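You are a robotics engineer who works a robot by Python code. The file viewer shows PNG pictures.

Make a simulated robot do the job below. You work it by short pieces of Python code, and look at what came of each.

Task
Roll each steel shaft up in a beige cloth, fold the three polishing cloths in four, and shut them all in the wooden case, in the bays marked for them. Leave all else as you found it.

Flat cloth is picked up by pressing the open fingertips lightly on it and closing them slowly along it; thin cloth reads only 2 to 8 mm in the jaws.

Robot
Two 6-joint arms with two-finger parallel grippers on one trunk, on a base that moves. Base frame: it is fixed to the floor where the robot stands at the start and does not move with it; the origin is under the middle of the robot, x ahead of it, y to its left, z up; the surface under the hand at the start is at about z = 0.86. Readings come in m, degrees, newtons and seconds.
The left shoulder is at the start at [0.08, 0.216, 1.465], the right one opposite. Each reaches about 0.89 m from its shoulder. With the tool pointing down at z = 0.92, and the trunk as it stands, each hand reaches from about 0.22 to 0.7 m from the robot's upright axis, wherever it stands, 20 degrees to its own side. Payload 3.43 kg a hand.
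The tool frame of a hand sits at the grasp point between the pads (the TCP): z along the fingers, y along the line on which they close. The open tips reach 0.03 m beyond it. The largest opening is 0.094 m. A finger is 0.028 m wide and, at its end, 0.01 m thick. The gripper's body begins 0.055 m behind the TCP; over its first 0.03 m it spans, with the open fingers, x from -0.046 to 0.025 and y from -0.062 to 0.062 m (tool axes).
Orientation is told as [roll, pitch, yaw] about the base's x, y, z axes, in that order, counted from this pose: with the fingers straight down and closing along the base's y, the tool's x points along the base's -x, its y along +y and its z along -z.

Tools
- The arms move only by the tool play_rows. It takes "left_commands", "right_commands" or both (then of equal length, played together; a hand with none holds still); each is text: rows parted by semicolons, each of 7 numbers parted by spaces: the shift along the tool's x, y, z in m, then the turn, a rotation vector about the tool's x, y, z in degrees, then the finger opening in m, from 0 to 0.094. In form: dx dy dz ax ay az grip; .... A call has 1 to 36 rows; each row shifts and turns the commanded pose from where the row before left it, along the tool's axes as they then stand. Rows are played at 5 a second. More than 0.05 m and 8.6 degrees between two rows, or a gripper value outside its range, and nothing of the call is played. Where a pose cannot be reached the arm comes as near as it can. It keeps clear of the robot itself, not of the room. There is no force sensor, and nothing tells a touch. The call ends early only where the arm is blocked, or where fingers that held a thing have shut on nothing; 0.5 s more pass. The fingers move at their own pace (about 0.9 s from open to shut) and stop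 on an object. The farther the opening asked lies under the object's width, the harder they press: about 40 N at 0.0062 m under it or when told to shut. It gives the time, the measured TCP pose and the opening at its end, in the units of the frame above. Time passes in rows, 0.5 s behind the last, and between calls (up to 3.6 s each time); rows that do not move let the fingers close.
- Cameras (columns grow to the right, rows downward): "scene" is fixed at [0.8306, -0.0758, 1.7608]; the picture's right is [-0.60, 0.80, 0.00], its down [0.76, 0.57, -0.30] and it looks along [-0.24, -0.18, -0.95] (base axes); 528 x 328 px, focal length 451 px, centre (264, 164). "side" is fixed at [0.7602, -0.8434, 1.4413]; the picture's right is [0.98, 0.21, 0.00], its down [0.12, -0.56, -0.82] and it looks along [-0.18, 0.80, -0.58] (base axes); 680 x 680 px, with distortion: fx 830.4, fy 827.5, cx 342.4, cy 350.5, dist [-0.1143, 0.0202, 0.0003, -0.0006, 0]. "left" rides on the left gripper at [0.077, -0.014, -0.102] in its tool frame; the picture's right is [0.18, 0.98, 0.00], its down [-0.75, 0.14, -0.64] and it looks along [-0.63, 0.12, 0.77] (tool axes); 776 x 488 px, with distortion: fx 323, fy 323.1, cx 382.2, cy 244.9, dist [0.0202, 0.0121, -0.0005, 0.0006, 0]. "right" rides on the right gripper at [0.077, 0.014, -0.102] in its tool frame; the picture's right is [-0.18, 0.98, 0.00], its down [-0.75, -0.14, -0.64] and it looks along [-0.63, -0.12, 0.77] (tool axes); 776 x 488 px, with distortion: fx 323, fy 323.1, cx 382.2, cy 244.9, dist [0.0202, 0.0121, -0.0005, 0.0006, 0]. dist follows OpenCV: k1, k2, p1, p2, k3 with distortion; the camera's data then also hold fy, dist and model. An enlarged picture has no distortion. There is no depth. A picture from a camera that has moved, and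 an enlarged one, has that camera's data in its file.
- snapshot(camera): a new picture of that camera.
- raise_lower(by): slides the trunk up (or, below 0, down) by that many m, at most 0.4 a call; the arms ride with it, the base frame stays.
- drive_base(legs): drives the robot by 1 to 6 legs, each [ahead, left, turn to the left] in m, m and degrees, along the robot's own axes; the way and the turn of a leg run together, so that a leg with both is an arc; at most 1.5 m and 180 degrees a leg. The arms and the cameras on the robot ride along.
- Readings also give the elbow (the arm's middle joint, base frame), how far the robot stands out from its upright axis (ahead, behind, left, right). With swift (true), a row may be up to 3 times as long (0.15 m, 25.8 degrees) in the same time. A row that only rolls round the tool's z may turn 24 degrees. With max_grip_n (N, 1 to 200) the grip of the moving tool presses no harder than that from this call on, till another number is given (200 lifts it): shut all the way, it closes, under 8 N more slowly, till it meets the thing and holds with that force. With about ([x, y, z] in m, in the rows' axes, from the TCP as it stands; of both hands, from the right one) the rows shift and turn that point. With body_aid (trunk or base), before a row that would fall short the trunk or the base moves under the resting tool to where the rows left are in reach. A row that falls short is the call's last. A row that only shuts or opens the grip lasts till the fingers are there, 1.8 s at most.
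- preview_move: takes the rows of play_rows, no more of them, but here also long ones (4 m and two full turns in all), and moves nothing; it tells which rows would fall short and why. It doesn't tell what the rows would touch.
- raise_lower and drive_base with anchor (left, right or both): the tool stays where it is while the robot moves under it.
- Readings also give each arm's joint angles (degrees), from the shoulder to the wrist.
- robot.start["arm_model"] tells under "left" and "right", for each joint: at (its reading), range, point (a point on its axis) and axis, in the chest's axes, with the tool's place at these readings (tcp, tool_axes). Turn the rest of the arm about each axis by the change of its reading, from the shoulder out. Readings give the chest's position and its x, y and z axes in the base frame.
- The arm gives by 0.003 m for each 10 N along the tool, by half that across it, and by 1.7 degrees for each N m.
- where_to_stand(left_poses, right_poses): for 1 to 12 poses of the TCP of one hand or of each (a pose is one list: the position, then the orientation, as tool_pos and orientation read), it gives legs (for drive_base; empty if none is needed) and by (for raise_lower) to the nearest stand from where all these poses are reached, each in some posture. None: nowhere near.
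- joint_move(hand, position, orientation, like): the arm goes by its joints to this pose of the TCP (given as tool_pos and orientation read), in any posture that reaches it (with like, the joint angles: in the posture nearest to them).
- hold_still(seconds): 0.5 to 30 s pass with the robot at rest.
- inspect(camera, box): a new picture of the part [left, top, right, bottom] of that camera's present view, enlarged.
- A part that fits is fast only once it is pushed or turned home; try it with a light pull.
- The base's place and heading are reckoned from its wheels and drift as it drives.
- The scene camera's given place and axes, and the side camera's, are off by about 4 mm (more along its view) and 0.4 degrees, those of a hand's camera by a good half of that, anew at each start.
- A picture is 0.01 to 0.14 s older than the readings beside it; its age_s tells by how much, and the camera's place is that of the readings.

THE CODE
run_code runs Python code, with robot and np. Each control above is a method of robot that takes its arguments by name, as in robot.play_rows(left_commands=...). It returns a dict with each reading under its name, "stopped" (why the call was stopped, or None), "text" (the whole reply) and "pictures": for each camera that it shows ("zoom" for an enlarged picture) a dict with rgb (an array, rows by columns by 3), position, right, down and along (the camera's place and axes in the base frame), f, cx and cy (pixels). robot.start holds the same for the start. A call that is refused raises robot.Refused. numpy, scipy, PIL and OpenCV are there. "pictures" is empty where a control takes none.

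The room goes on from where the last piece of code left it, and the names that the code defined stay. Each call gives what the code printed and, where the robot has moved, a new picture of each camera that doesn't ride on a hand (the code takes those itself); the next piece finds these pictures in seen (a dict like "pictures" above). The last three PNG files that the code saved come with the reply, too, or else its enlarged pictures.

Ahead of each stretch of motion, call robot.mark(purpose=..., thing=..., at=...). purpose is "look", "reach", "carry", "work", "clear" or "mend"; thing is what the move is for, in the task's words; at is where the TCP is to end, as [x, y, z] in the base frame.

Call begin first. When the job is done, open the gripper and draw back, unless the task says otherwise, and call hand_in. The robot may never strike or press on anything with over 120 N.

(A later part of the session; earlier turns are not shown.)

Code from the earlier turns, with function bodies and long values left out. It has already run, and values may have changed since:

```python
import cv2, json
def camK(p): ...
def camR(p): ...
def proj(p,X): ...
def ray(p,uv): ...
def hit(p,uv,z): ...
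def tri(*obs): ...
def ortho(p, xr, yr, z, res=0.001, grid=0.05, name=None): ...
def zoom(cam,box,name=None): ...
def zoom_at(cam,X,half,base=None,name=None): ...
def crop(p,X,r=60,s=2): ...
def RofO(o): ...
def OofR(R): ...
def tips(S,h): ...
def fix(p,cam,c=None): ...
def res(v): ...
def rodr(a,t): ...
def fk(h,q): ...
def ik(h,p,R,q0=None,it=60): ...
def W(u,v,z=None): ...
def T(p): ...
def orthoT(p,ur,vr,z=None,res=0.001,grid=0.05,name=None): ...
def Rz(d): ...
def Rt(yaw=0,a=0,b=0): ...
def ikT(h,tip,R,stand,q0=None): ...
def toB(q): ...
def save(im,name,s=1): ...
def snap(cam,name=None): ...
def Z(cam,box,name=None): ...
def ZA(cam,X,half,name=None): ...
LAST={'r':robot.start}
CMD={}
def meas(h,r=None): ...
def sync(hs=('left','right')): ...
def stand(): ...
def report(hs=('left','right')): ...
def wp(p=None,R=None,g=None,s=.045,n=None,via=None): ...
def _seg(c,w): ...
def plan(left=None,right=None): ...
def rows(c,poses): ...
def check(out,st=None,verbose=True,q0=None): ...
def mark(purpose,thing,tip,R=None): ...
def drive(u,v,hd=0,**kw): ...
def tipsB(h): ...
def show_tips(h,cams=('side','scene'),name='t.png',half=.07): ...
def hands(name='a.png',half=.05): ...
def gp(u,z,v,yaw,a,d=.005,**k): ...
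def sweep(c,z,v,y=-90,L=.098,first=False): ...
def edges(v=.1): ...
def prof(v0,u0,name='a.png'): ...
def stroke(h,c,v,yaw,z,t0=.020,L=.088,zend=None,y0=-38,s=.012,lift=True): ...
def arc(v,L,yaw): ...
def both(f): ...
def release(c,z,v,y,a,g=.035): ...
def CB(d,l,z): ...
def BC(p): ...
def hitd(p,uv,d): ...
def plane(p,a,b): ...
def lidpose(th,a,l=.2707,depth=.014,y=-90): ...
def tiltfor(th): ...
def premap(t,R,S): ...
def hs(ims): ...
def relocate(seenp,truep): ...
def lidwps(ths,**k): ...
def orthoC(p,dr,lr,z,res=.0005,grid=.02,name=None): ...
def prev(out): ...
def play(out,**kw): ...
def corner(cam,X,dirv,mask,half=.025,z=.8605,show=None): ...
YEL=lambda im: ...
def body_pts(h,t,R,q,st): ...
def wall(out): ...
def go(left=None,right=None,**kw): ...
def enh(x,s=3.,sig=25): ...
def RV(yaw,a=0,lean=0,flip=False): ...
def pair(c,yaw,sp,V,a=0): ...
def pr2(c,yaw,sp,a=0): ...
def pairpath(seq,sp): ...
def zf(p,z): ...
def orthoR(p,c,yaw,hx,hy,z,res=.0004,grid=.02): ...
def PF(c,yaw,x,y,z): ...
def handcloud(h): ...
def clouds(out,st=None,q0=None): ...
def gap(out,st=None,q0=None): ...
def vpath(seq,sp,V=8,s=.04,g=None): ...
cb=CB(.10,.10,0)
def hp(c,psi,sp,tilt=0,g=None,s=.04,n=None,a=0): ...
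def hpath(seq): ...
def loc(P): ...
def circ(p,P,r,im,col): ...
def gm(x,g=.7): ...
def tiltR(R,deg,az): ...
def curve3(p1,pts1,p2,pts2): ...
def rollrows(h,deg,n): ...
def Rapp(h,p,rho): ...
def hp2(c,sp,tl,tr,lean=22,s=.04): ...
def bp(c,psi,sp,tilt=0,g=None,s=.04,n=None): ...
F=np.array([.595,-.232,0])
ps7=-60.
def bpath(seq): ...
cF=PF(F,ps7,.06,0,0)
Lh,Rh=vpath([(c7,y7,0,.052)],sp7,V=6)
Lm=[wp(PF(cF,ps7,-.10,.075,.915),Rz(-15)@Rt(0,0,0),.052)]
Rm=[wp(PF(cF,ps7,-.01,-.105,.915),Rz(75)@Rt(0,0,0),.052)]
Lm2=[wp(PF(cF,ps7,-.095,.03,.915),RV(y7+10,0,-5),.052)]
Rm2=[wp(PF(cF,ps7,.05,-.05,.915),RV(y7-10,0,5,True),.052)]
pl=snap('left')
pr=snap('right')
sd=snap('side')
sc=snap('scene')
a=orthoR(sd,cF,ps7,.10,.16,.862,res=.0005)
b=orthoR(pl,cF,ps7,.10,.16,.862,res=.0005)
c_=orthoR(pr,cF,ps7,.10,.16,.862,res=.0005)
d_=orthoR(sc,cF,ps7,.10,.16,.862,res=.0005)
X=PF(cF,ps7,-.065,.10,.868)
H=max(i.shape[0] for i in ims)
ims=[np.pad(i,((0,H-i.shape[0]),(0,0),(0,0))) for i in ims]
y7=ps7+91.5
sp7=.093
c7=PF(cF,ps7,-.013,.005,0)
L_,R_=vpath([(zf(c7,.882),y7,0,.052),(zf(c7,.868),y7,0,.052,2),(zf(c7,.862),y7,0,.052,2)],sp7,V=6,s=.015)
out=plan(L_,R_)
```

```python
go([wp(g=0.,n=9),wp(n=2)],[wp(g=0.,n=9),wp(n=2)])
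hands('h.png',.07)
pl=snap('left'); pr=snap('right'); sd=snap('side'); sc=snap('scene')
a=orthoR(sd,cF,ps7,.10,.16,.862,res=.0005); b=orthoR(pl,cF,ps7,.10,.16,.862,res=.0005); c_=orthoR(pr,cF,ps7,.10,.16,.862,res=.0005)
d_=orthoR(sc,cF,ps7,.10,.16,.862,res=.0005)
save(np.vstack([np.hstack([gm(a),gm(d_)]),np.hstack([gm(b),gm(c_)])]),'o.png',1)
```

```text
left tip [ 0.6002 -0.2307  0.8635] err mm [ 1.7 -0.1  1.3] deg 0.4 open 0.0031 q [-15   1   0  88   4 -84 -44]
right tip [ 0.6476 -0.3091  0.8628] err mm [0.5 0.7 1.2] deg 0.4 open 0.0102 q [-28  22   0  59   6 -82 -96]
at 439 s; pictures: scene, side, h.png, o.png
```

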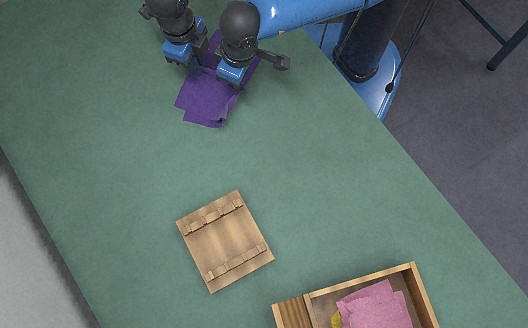

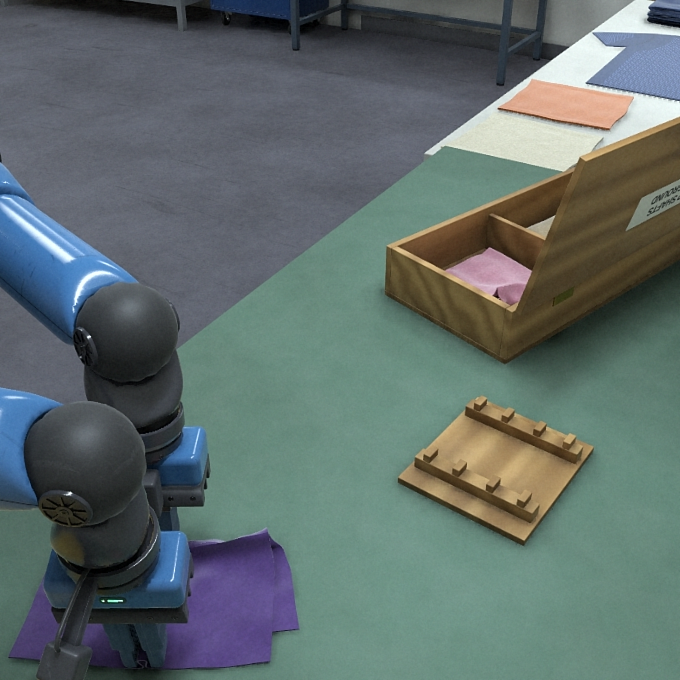

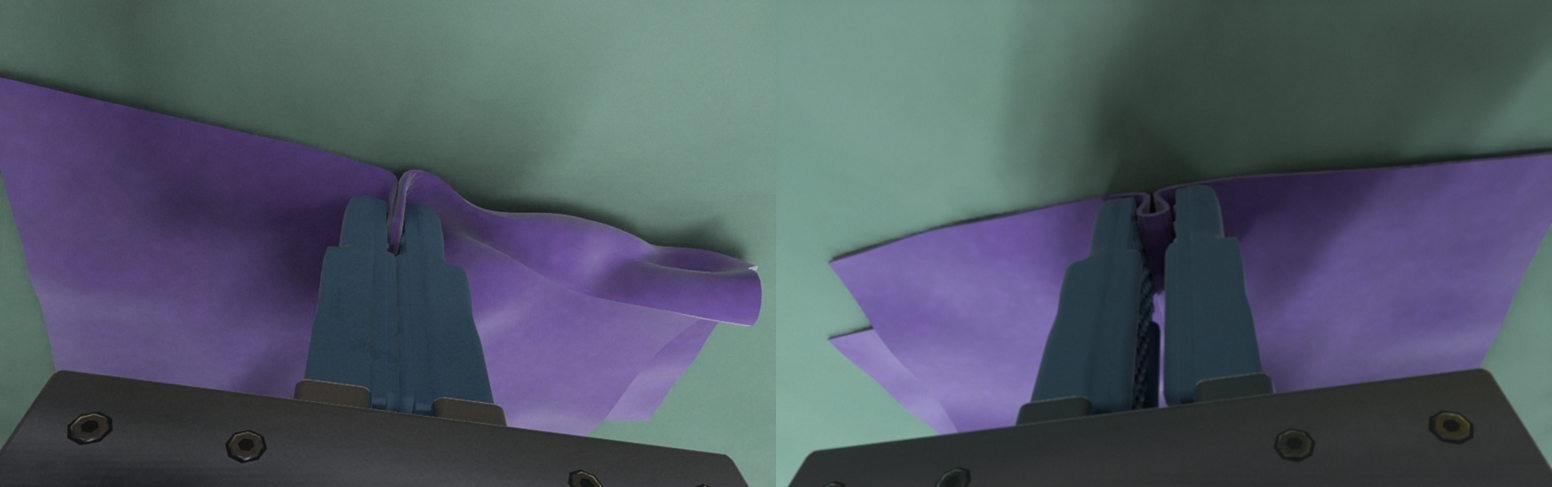

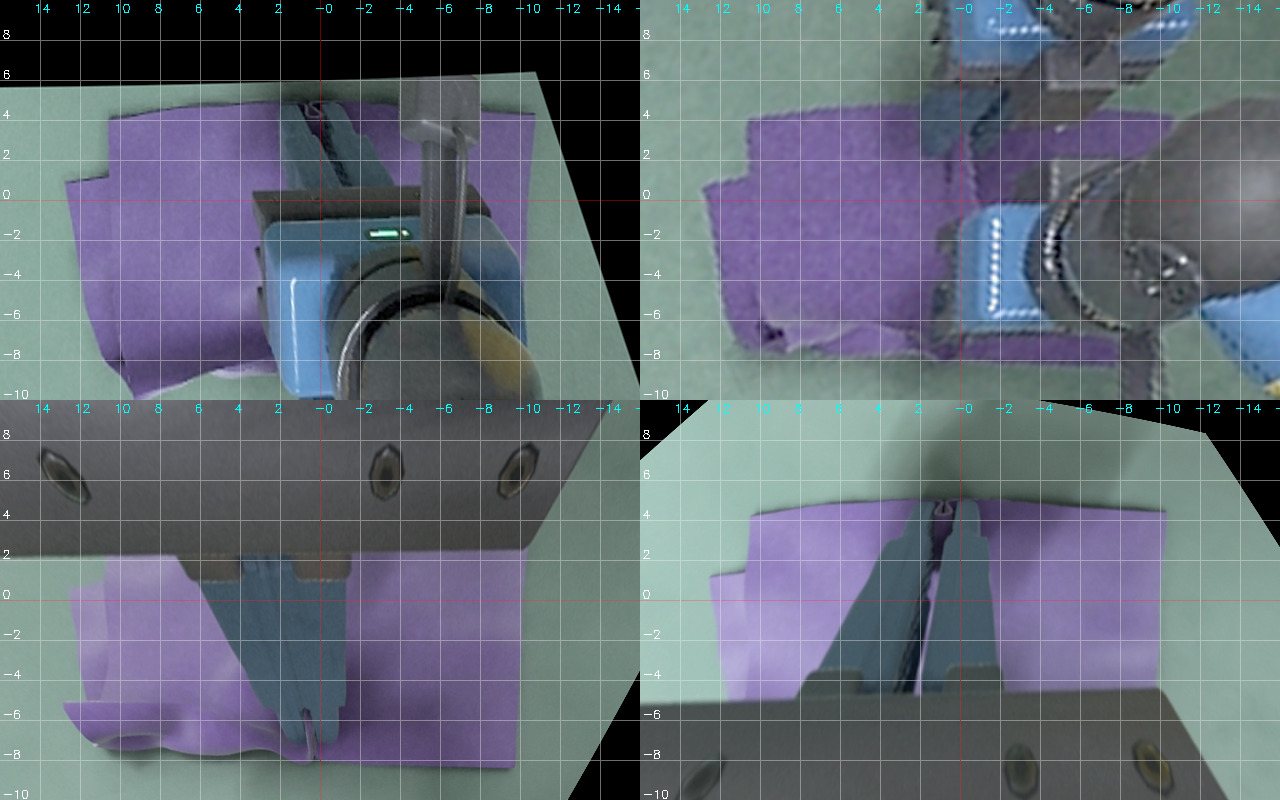

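```python
s_=stand(); carry=np.array([s_[0]+.32,s_[1]+.095,1.0])
seq=[(zf(c7,.89),y7,0),(zf(c7,.975)+[-.005,0,0],y7-2,2)]
L_,R_=vpath(seq,sp7,V=6,s=.025)
L2,R2=vpath([(zf(.5*c7+.5*carry,.998),5,6),(carry,-19,9)],sp7,V=6,s=.025)
out=plan(L_+L2,R_+R2); check(out); print(gap(out))
mark('work','purple polishing cloth (second fold)',zf(c7,.975))
go(L_,R_)
hands('h.png',.12)
```

```text
left 14 rows; short: [] max joint step 7 elbow min 90.0 wrist -105.0 -86.0
right 14 rows; short: [] max joint step 10 elbow min 63.0 wrist -105.0 -84.0
[0.015 0.015 0.015 0.015 0.015 0.015 0.014 0.013 0.014 0.015 0.014 0.013
 0.014 0.015]
left tip [ 0.5954 -0.2297  0.9746] err mm [ 0.4  0.  -0.4] deg 0.3 open 0.0031 q [ -16    0    0  109    3 -103  -43]
right tip [ 0.6401 -0.3105  0.9748] err mm [-0.6  0.1 -0.2] deg 0.2 open 0.0101 q [ -28   17    0   86    6 -102  -91]
at 441 s; pictures: scene, side, h.png
```

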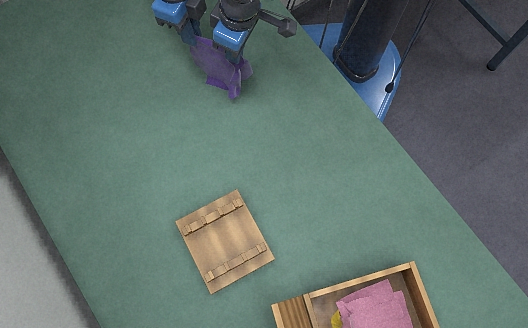

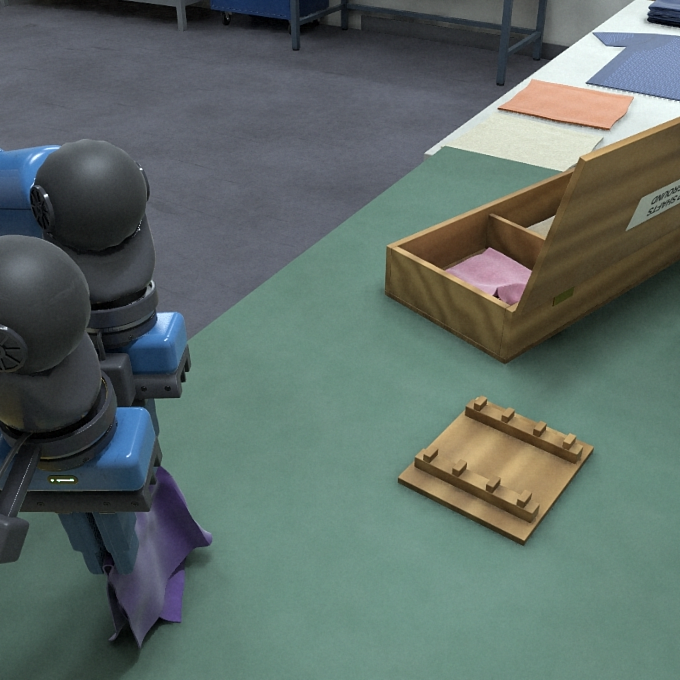

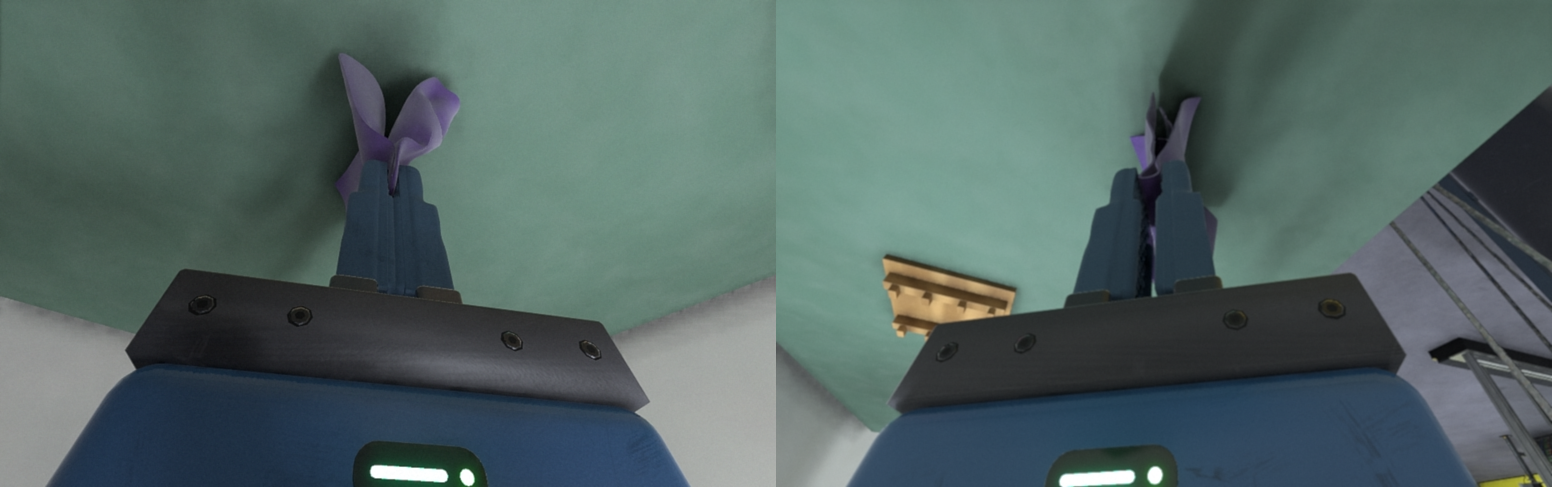

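```python
mark('carry','purple polishing cloth',carry+np.array([.16-s_[0],.30-s_[1],0]))
go(L2,R2)
hands('h.png',.12)
print(LAST['r']['stands out'])
```

```text
left tip [ 0.4929 -0.1899  0.9987] err mm [ 0.4  0.2 -1.3] deg 0.3 open 0.0031 q [  -9  -19    0  130    7 -103  -97]
right tip [ 0.4623 -0.2782  0.9992] err mm [ 0.1 -0.2 -0.8] deg 0.4 open 0.0097 q [ -55   -5    0  118   -7 -104  -20]
[0.38, 0.41, 0.33, 0.35]
at 444 s; pictures: scene, side, h.png
```

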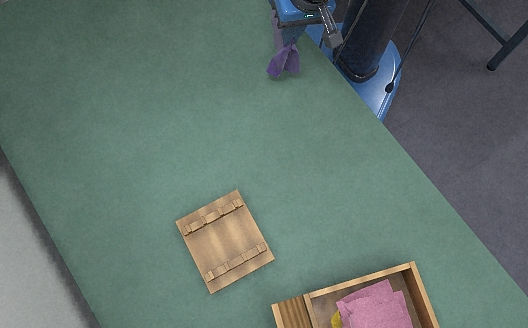

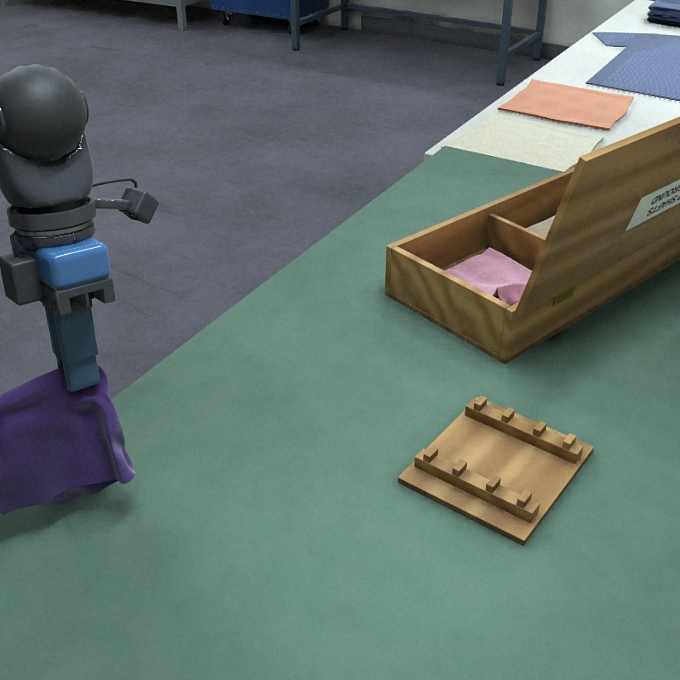

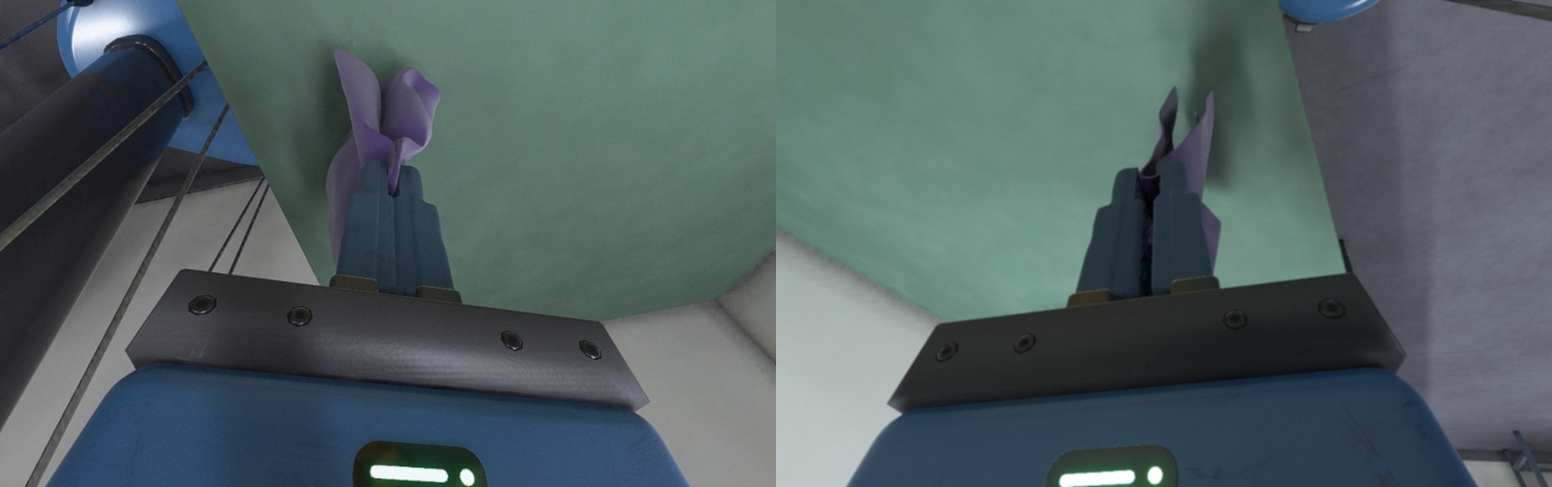

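```python
X=meas('left')[0]+[0,0,-.06]
ims=[]
for cam in('left','scene','side'):
    p=ZA(cam,X,.08); 
    im=p['rgb'] if isinstance(p,dict) else p
    ims.append(cv2.resize(gm(im),(560,int(560*im.shape[0]/im.shape[1]))))
H=max(i.shape[0] for i in ims); ims=[np.pad(i,((0,H-i.shape[0]),(0,0),(0,0))) for i in ims]
save(np.hstack(ims),'z.png',1)
```

```text
at 444 s; pictures: z.png
```

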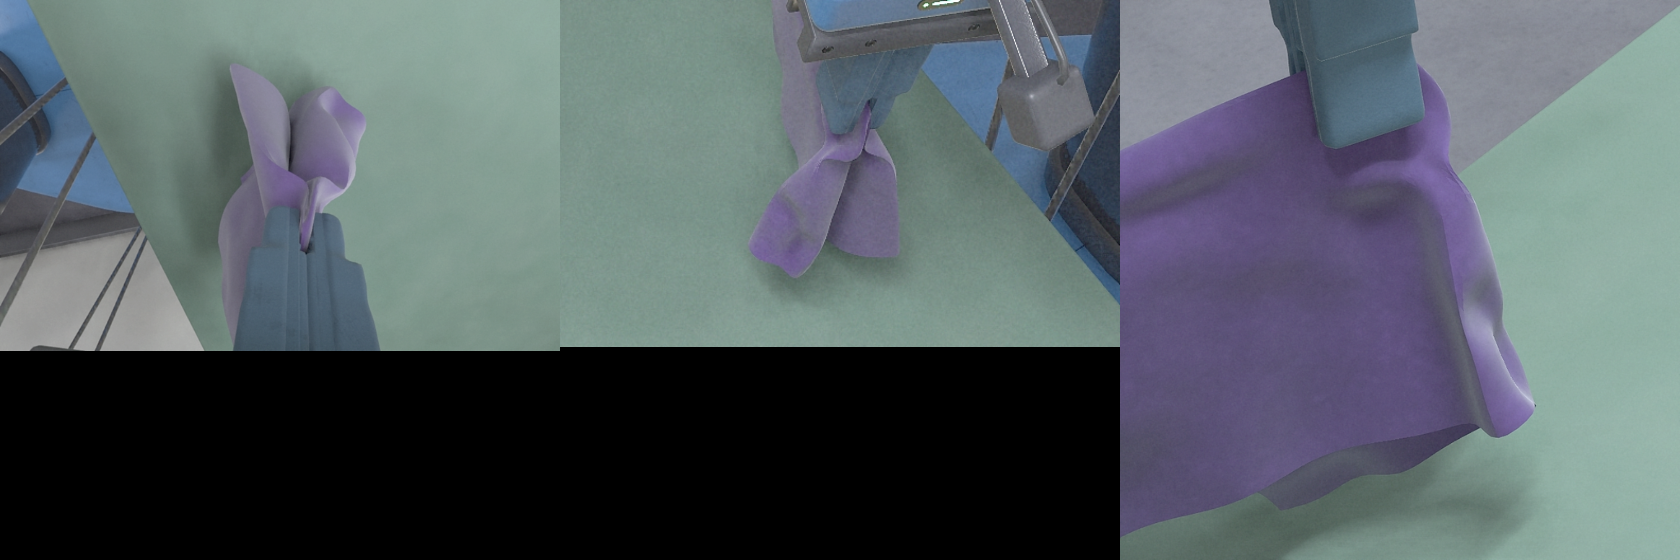

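```python
print(CB(0,0,0).round(3), BC(np.array([.16+.32,.30+.095,1.])).round(3), BC(np.array([.16+.32,.33+.095,1.])).round(3))
drive(.16,.30,0)
pl=snap('left'); pr=snap('right'); sd=snap('side'); sc=snap('scene')
ims=[orthoR(p,cb,-19,.14,.14,.9335,res=.0005) for p in (pl,pr,sd,sc)]
save(np.vstack([np.hstack([gm(ims[0]),gm(ims[1])]),np.hstack([gm(ims[2]),gm(ims[3])])]),'o.png',1)
print(BC(meas('left')[0]).round(3),BC(meas('right')[0]).round(3),meas('left')[2],meas('right')[2])
```

```text
[0.547 0.281 0.   ] [-0.101  0.086  1.   ] [-0.111  0.114  1.   ]
stand [0.158  0.2944 0.5066 1.5045] None [0.38, 0.41, 0.37, 0.36]
[-0.106  0.132  0.998] [-0.104  0.039  0.999] 0.0031 0.0087
at 449 s; pictures: scene, side, o.png
```

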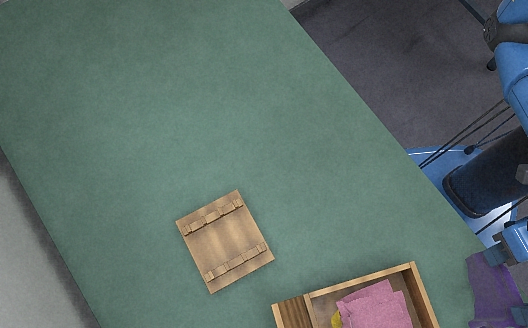

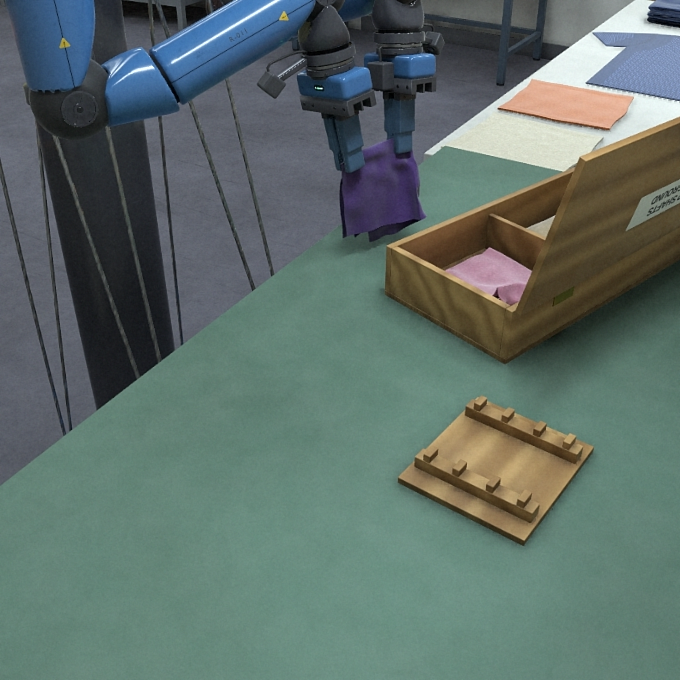

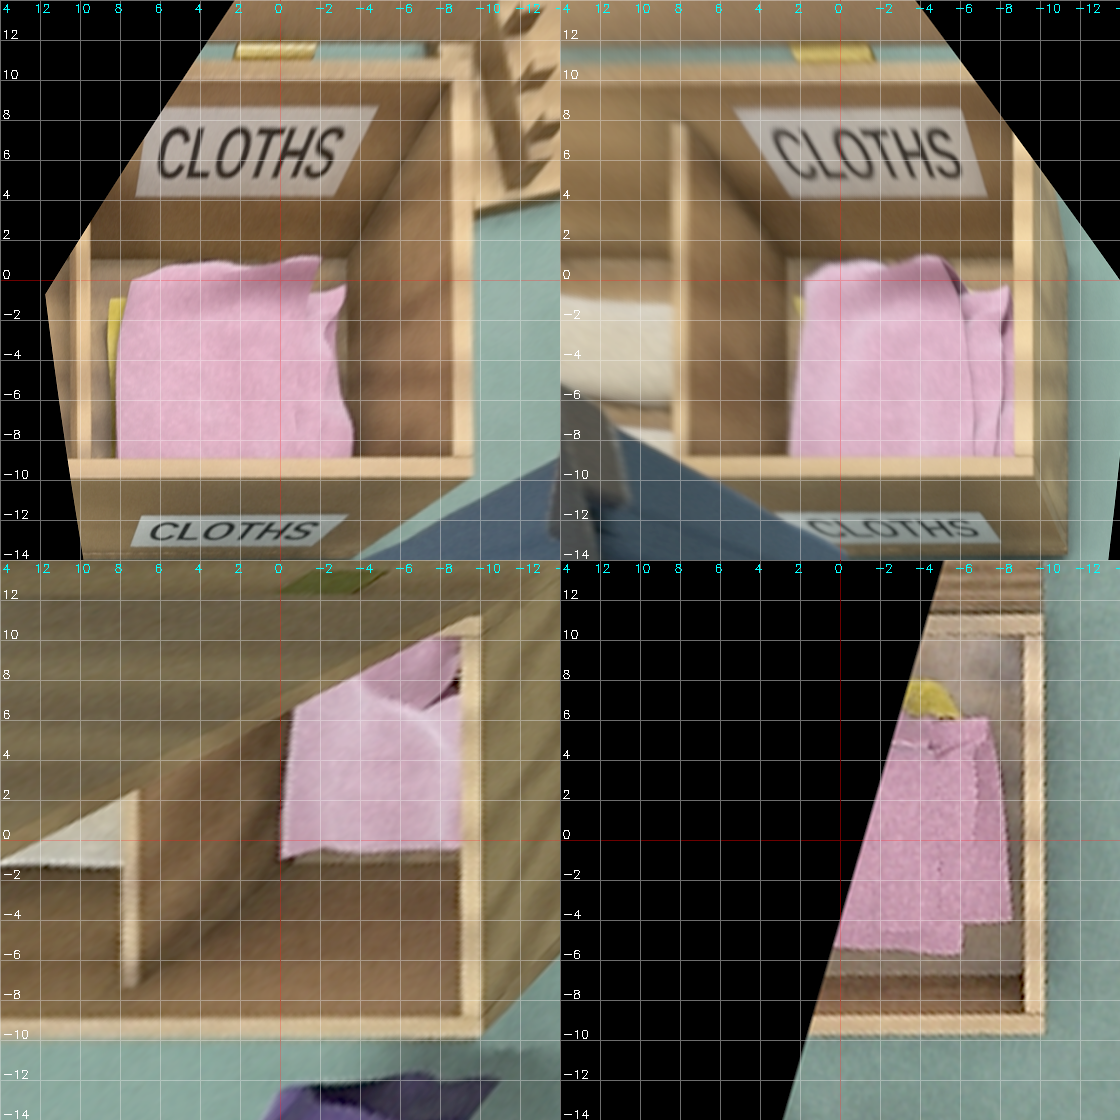

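```python
relocate([CB(.1015,.1035,0)],[CB(.1,.1,0)])
for h in CMD: CMD[h][2]=0.
l7=.102
tr=[(-.035,.990,7),(.005,.976,5),(.042,.957,3),(.078,.938,1),(.112,.926,0),(.133,.915,0),(.140,.900,0)]
L_,R_=vpath([(CB(d,l7,z),-19,a) for d,z,a in tr],sp7,V=6,s=.016)
out=plan(L_,R_); check(out); print(gap(out)); print(prev(out))
```

```text
turn 0.0 shift [0.0026 0.0028] resid mm [[0.0, 0.0]]
left 21 rows; short: [] max joint step 4 elbow min 57.0 wrist -106.0 -85.0
right 21 rows; short: [] max joint step 3 elbow min 65.0 wrist -104.0 -83.0
[0.016 0.016 0.016 0.015 0.015 0.015 0.015 0.015 0.015 0.015 0.015 0.015
 0.015 0.015 0.015 0.015 0.015 0.015 0.015 0.015 0.015]
every row is in reach
at 449 s; pictures: scene, side
```

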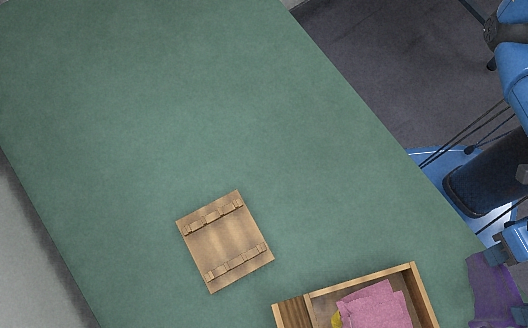

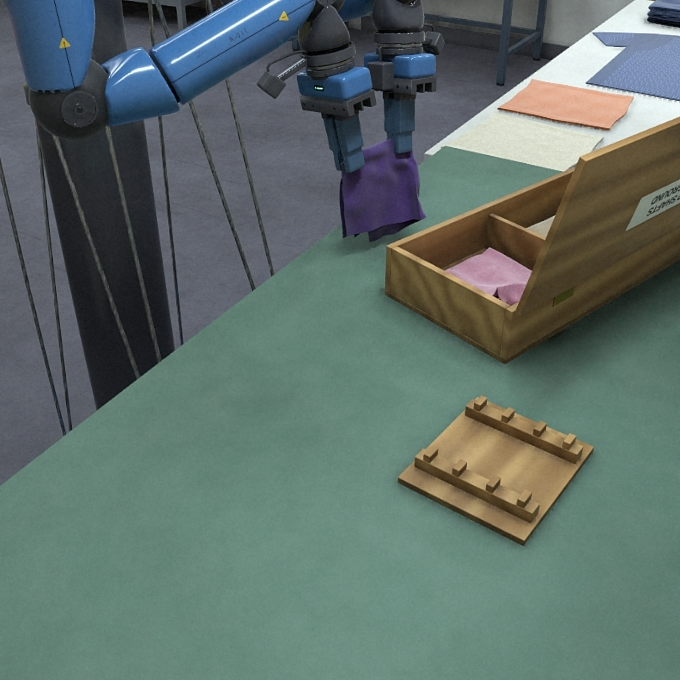

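```python
mark('carry','purple polishing cloth',CB(.140,l7,.90))
go(L_,R_)
pl=snap('left'); pr=snap('right')
save(gm(np.hstack([pl['rgb'],pr['rgb']])),'h.png',1)
p=ZA('side',CB(.08,.1,.91),.12); save(gm(p['rgb']),'z.png',1)
```

```text
left tip [0.7283 0.3734 0.9002] err mm [ 0.2 -2.3  0.2] deg 0.3 open 0.0031 q [-13  28   0  57   6 -85 -97]
right tip [0.6979 0.286  0.9002] err mm [ 0.2 -1.8  0.2] deg 0.1 open 0.0088 q [-22  23   0  65   4 -84 -48]
at 454 s; pictures: scene, side, h.png, z.png
```

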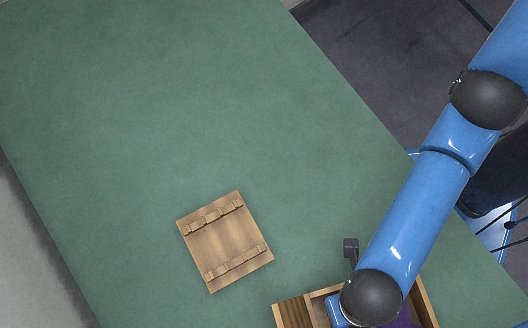

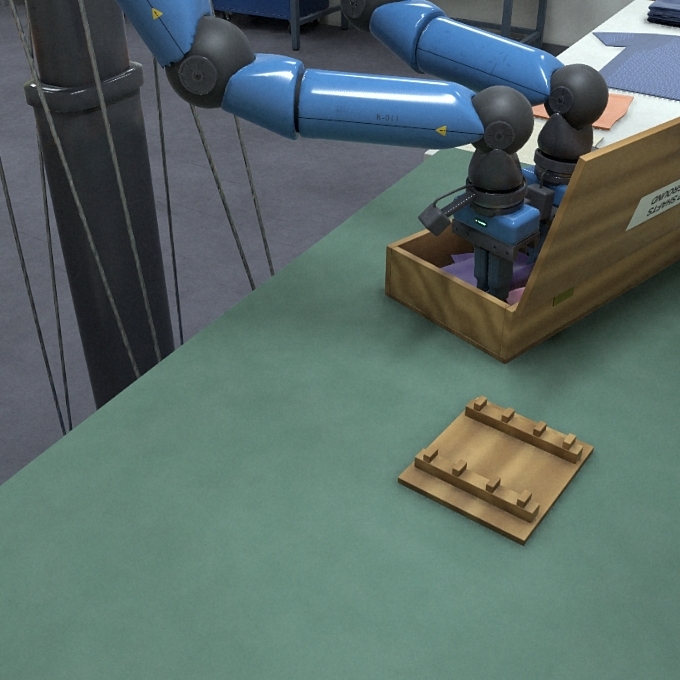

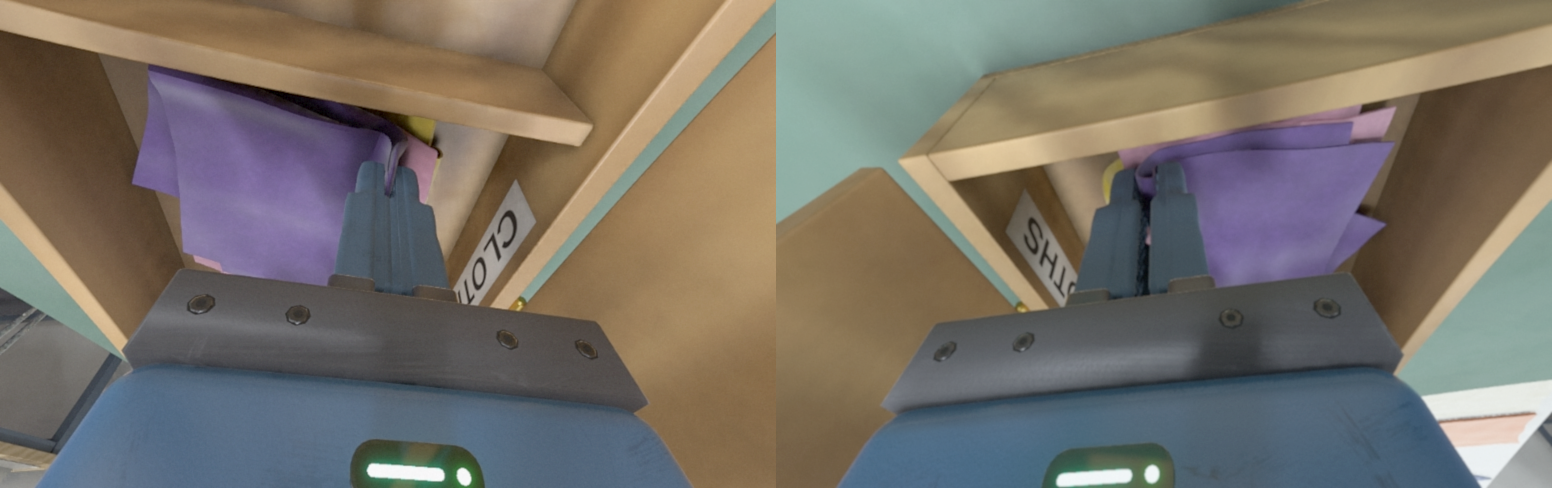

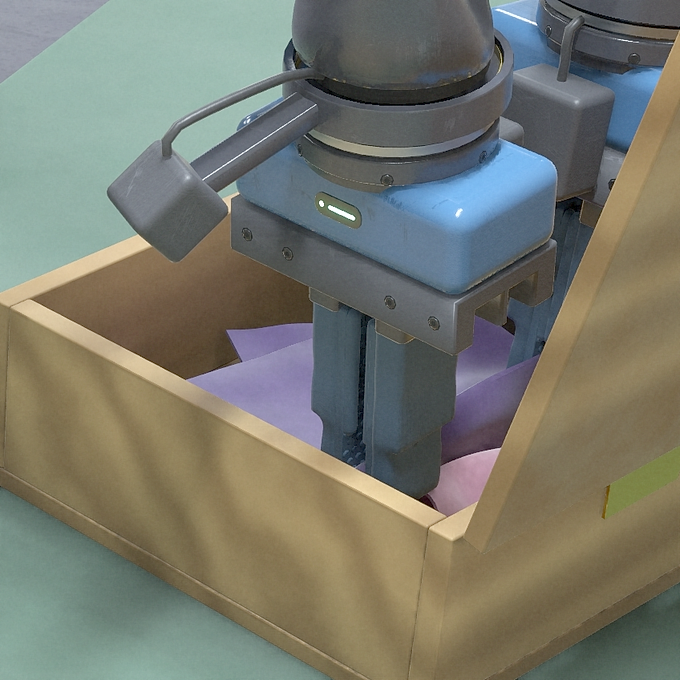

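```python
def T2(a,b):
    X=tri((pl,a),(pr,b)); X=X[0] if isinstance(X,tuple) else X
    return BC(X).round(3)
print('inner corner',T2((133,185),(1385-776,224)))
for z in (.895,.905):
    print(z,'top right corner',BC(hit(pr,(1395-776,142),z)).round(3),'2nd',BC(hit(pr,(1352-776,122),z)).round(3),'crease front',BC(hit(pl,(150,67),z)).round(3))
ims=[orthoR(p,cb,-19,.11,.11,.90,res=.0003) for p in (pl,pr)]
save(np.hstack([gm(ims[0]),gm(ims[1])]),'o.png',1)
a=ZA('left',CB(.03,.13,.9),.06); b=ZA('right',CB(.03,.06,.9),.06)
save(np.hstack([gm(a['rgb']),gm(b['rgb'])]),'z.png',1)
```

```text
inner corner [0.016 0.113 0.886]
0.895 top right corner [0.035 0.051 0.895] 2nd [0.055 0.038 0.895] crease front [0.048 0.178 0.895]
0.905 top right corner [0.042 0.045 0.905] 2nd [0.06  0.032 0.905] crease front [0.054 0.182 0.905]
at 454 s; pictures: o.png, z.png
```

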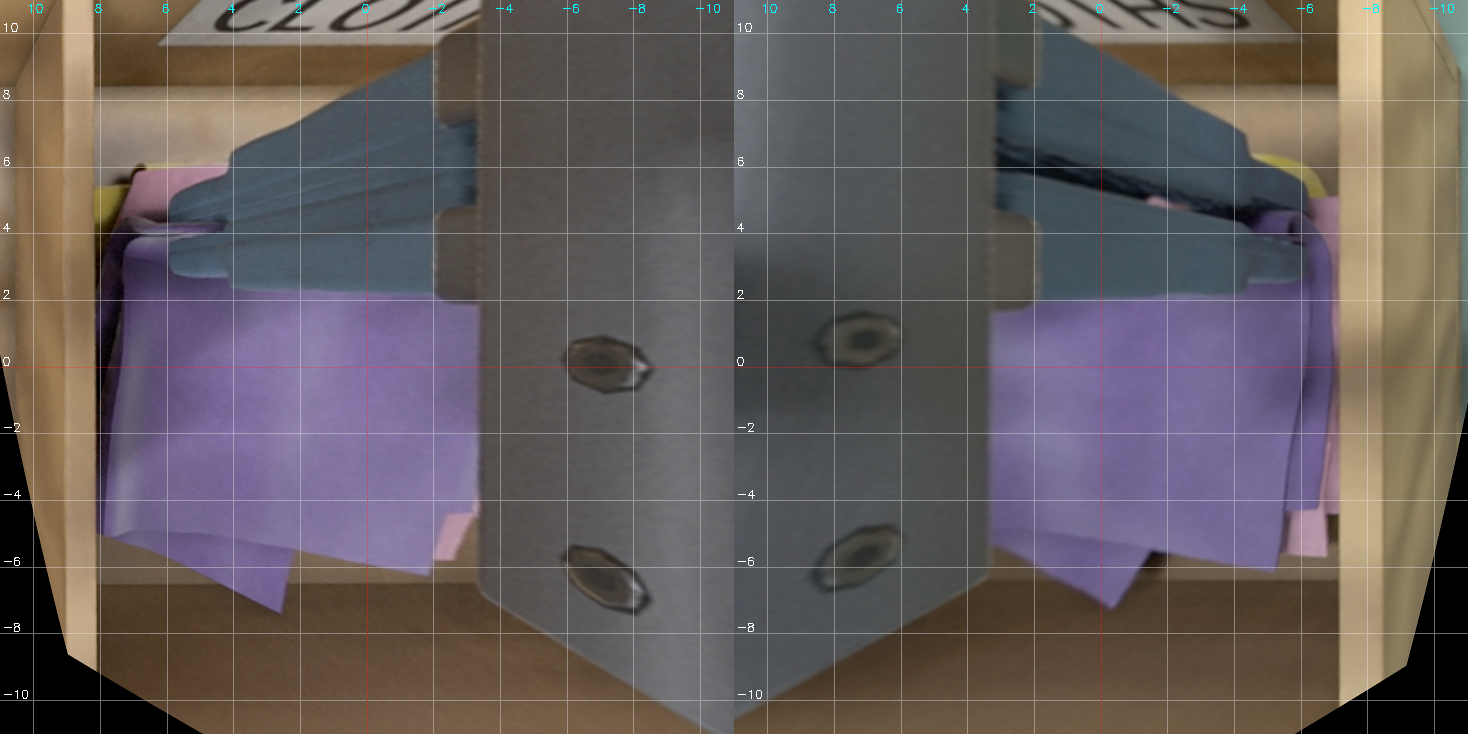

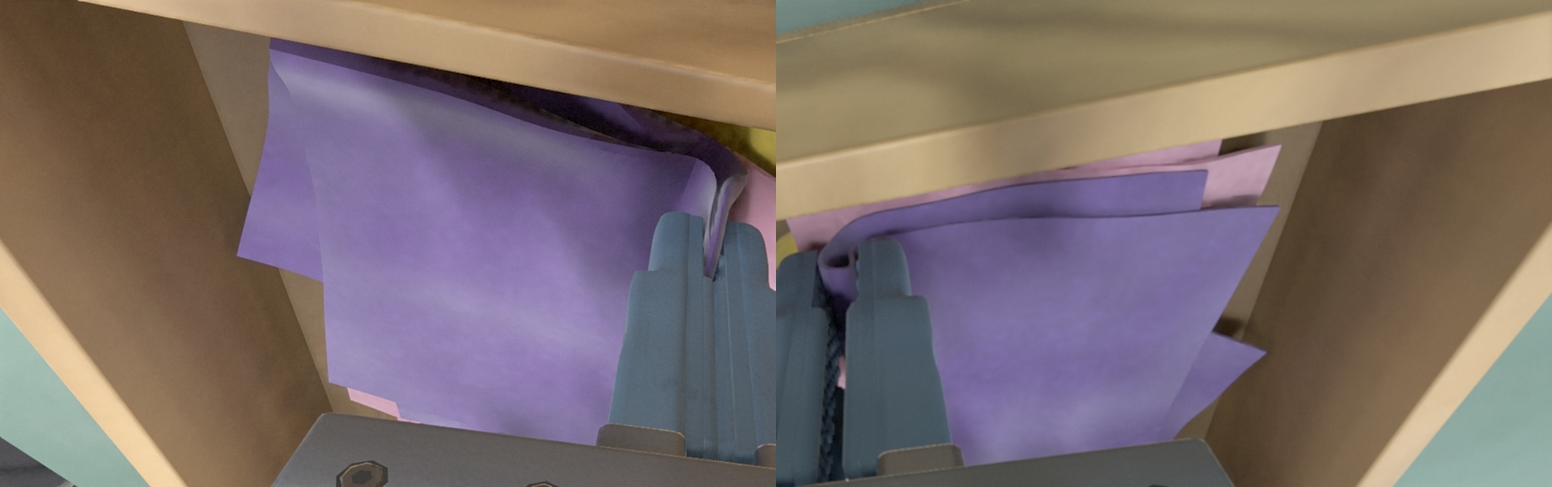

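```python
ex=[(.128,.945,0),(.098,.988,3),(.05,1.02,7),(-.005,1.032,10),(-.06,1.025,11)]
seq=[(CB(d,l7,z),-19,a) for d,z,a in ex]+[(CB(-.10,.095,1.01),-19,11)]
L_,R_=vpath(seq,sp7,V=6,s=.03)
out=plan(L_,R_); check(out); print(gap(out))
print(seq[-1][0])
```

```text
left 12 rows; short: [] max joint step 9 elbow min 64.0 wrist -110.0 -91.0
right 12 rows; short: [] max joint step 7 elbow min 71.0 wrist -107.0 -88.0
[0.015 0.015 0.015 0.015 0.015 0.015 0.015 0.015 0.015 0.015 0.015 0.015]
[0.4837 0.4033 1.01  ]
at 454 s; pictures: none, as the robot has not moved
```

```python
mark('mend','purple polishing cloth (inner layer slipped; refold)',seq[-1][0])
go(L_,R_)
pl=snap('left'); pr=snap('right')
save(gm(np.hstack([pl['rgb'],pr['rgb']])),'h.png',1)
p=ZA('side',seq[-1][0]+[0,0,-.06],.11); save(gm(p['rgb']),'z.png',1)
```

```text
left tip [0.4986 0.4449 1.0106] err mm [-0.3 -2.3  0.6] deg 0.2 open 0.0031 q [  -6  -18    0  131    8 -104 -101]
right tip [0.4682 0.3579 1.0105] err mm [-0.3 -1.4  0.5] deg 0.1 open 0.0087 q [ -56   -2    0  116   -9 -106  -18]
at 458 s; pictures: scene, side, h.png, z.png
```

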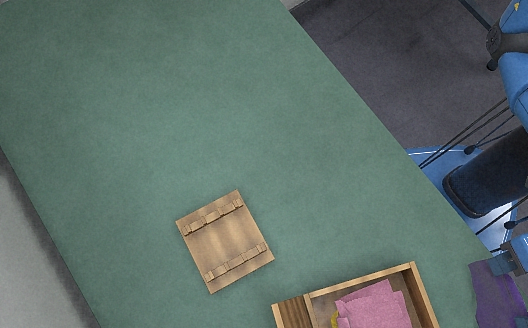

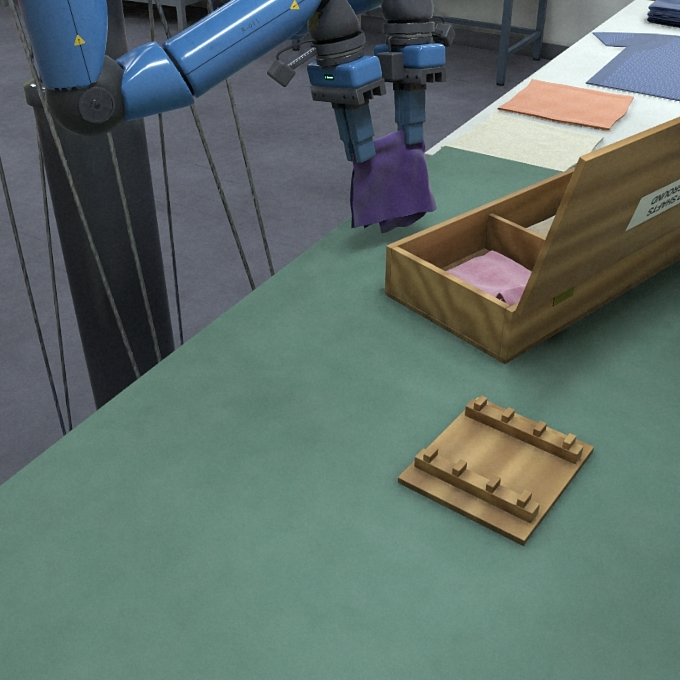

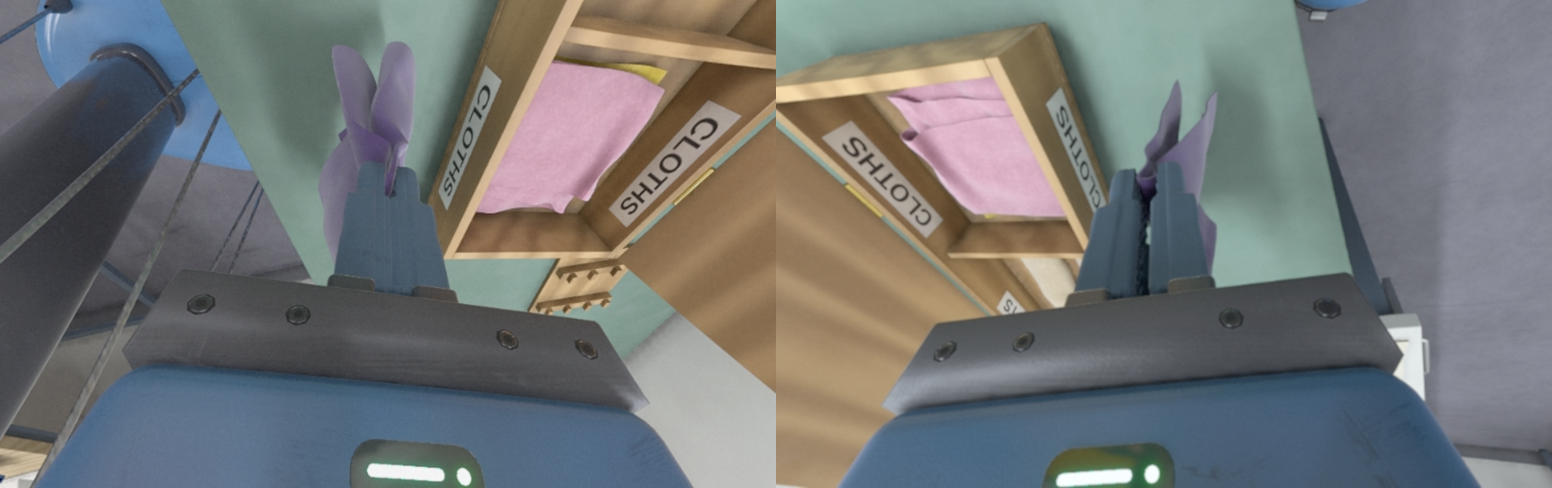

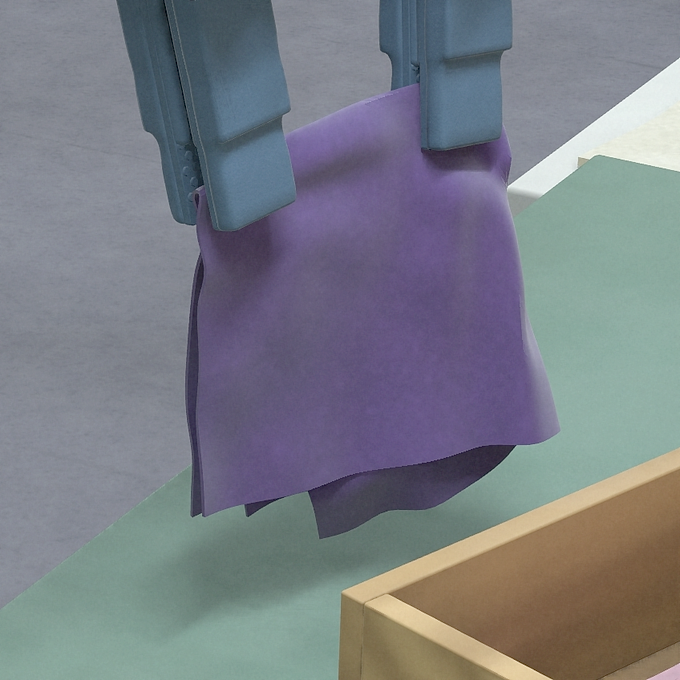

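```python
mark('mend','purple polishing cloth (inner layer slipped; refold)',(.483,-.12,1.01))
drive(.157,-.23,0)
sd=snap('side'); sc=snap('scene')
show_tips() if False else None
ims=[]
for h in('left','right'):
    t=meas(h)[0]; p=ZA('side',t,.04); im=gm(p['rgb']).copy(); uv=proj(p,t[None])[0]; cv2.drawMarker(im,(int(uv[0]),int(uv[1])),(255,0,0),0,20,1); ims.append(cv2.resize(im,(400,400)))
    p=ZA('scene',t,.04); im=gm(p['rgb']).copy(); uv=proj(p,t[None])[0]; cv2.drawMarker(im,(int(uv[0]),int(uv[1])),(255,0,0),0,20,1); ims.append(cv2.resize(im,(400,int(400*im.shape[0]/im.shape[1]))))
ims=[np.pad(i,((0,400-i.shape[0]),(0,0),(0,0))) for i in ims]
save(np.hstack(ims),'z.png',1)
print(meas('left')[0],meas('right')[0])
```

```text
stand [ 0.1566 -0.2219  0.2311  1.5045] None [0.39, 0.41, 0.35, 0.37]
[ 0.5005 -0.0665  1.0106] [ 0.4698 -0.1535  1.0105]
at 462 s; pictures: scene, side, z.png
```

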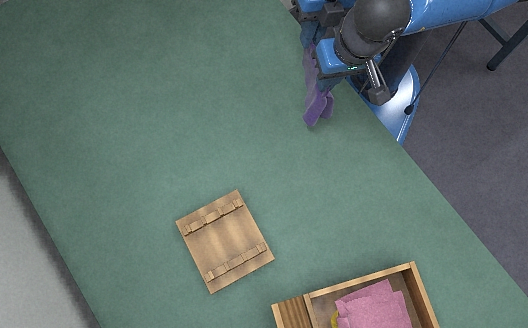

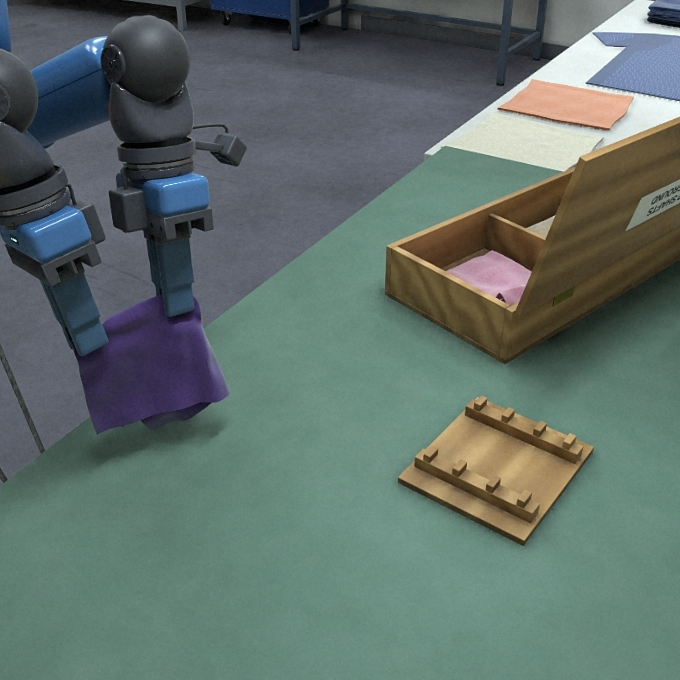

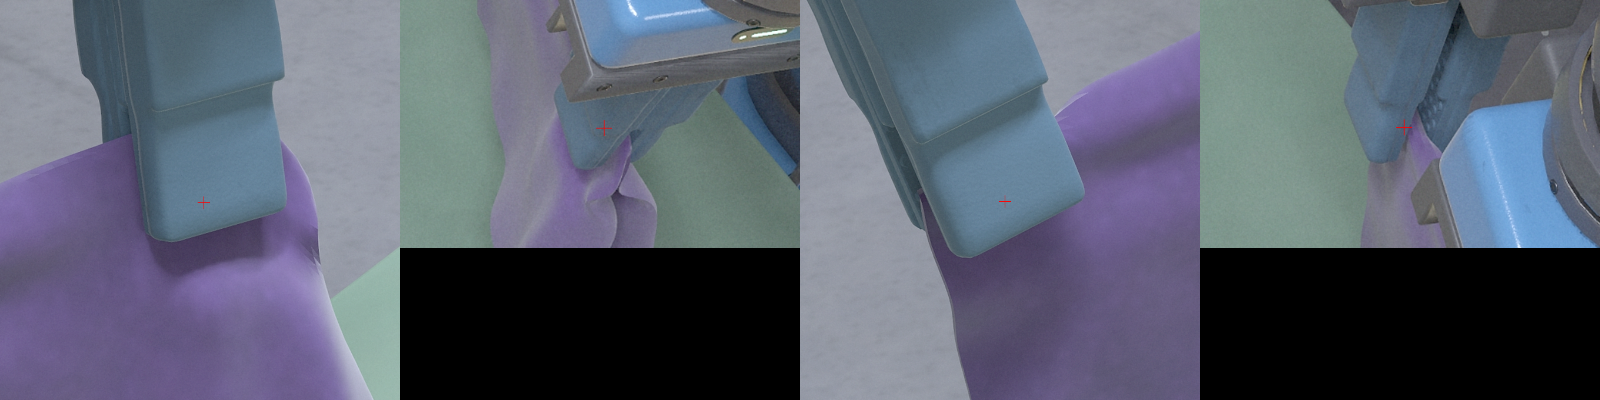

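```python
La,Ra=vpath([((.54,-.075,1.075),-19,14,0.),((.585,-.04,1.13),-19,17,0.)],sp7,V=6,s=.035)
Rtop=Ra[-1]['R']; pR=Ra[-1]['p']; pL=La[-1]['p']; Ltop=La[-1]['R']
Lb=[wp(g=.05,n=3),wp(pL+[0,.06,.01],Ltop,.052),wp((.57,.15,1.07),RV(-19,12,0),.052)]
Rb=[wp(n=3),wp(pR+[.01,0,.01],Rtop),wp((.595,-.085,1.155),RV(-19,19,6,True))]
out=plan(La+Lb,Ra+Rb); check(out); print(gap(out)); print(prev(out))
```

```text
left 14 rows; short: [(2, 0.005), (3, 0.024), (4, 0.042), (5, 0.059), (6, 0.059), (7, 0.059), (8, 0.059), (9, 0.071), (10, 0.083), (11, 0.063), (12, 0.041), (13, 0.016)] max joint step 6 elbow min 123.0 wrist -115.0 -108.0
right 14 rows; short: [(4, 0.008), (5, 0.014), (6, 0.014), (7, 0.014), (8, 0.014), (9, 0.016), (10, 0.019), (11, 0.02), (12, 0.021), (13, 0.021)] max joint step 4 elbow min 106.0 wrist -115.0 -109.0
[0.015 0.015 0.015 0.015 0.015 0.015 0.015 0.015 0.015 0.042 0.069 0.09
 0.106 0.122]
left hand would fall short: row 4, 5, 6, 10, 11 (row 4: joint 5 at its end (1 is at the shoulder); short by 0.027 m and 1.0 degrees; no clear posture reaches the last pose from here; it does with the base -0.071 m ahead and 0.071 to the left; it does with the tool turned by [12.0, -9.0, 3.0] degrees about the base axes; with body_aid the robot looks for a place from which the rows are in reach)
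right hand would fall short: row 5, 6, 11 (row 5: joint 5 at its end (1 is at the shoulder); short by 0.01 m and 0.0 degrees; no clear posture reaches the last pose from here; it does with the base -0.1 m ahead and 0.0 to the left; it does with the tool turned by [14.0, 2.0, 5.0] degrees about the base axes; with body_aid the robot looks for a place from which the rows are in reach)
at 462 s; pictures: scene, side
```

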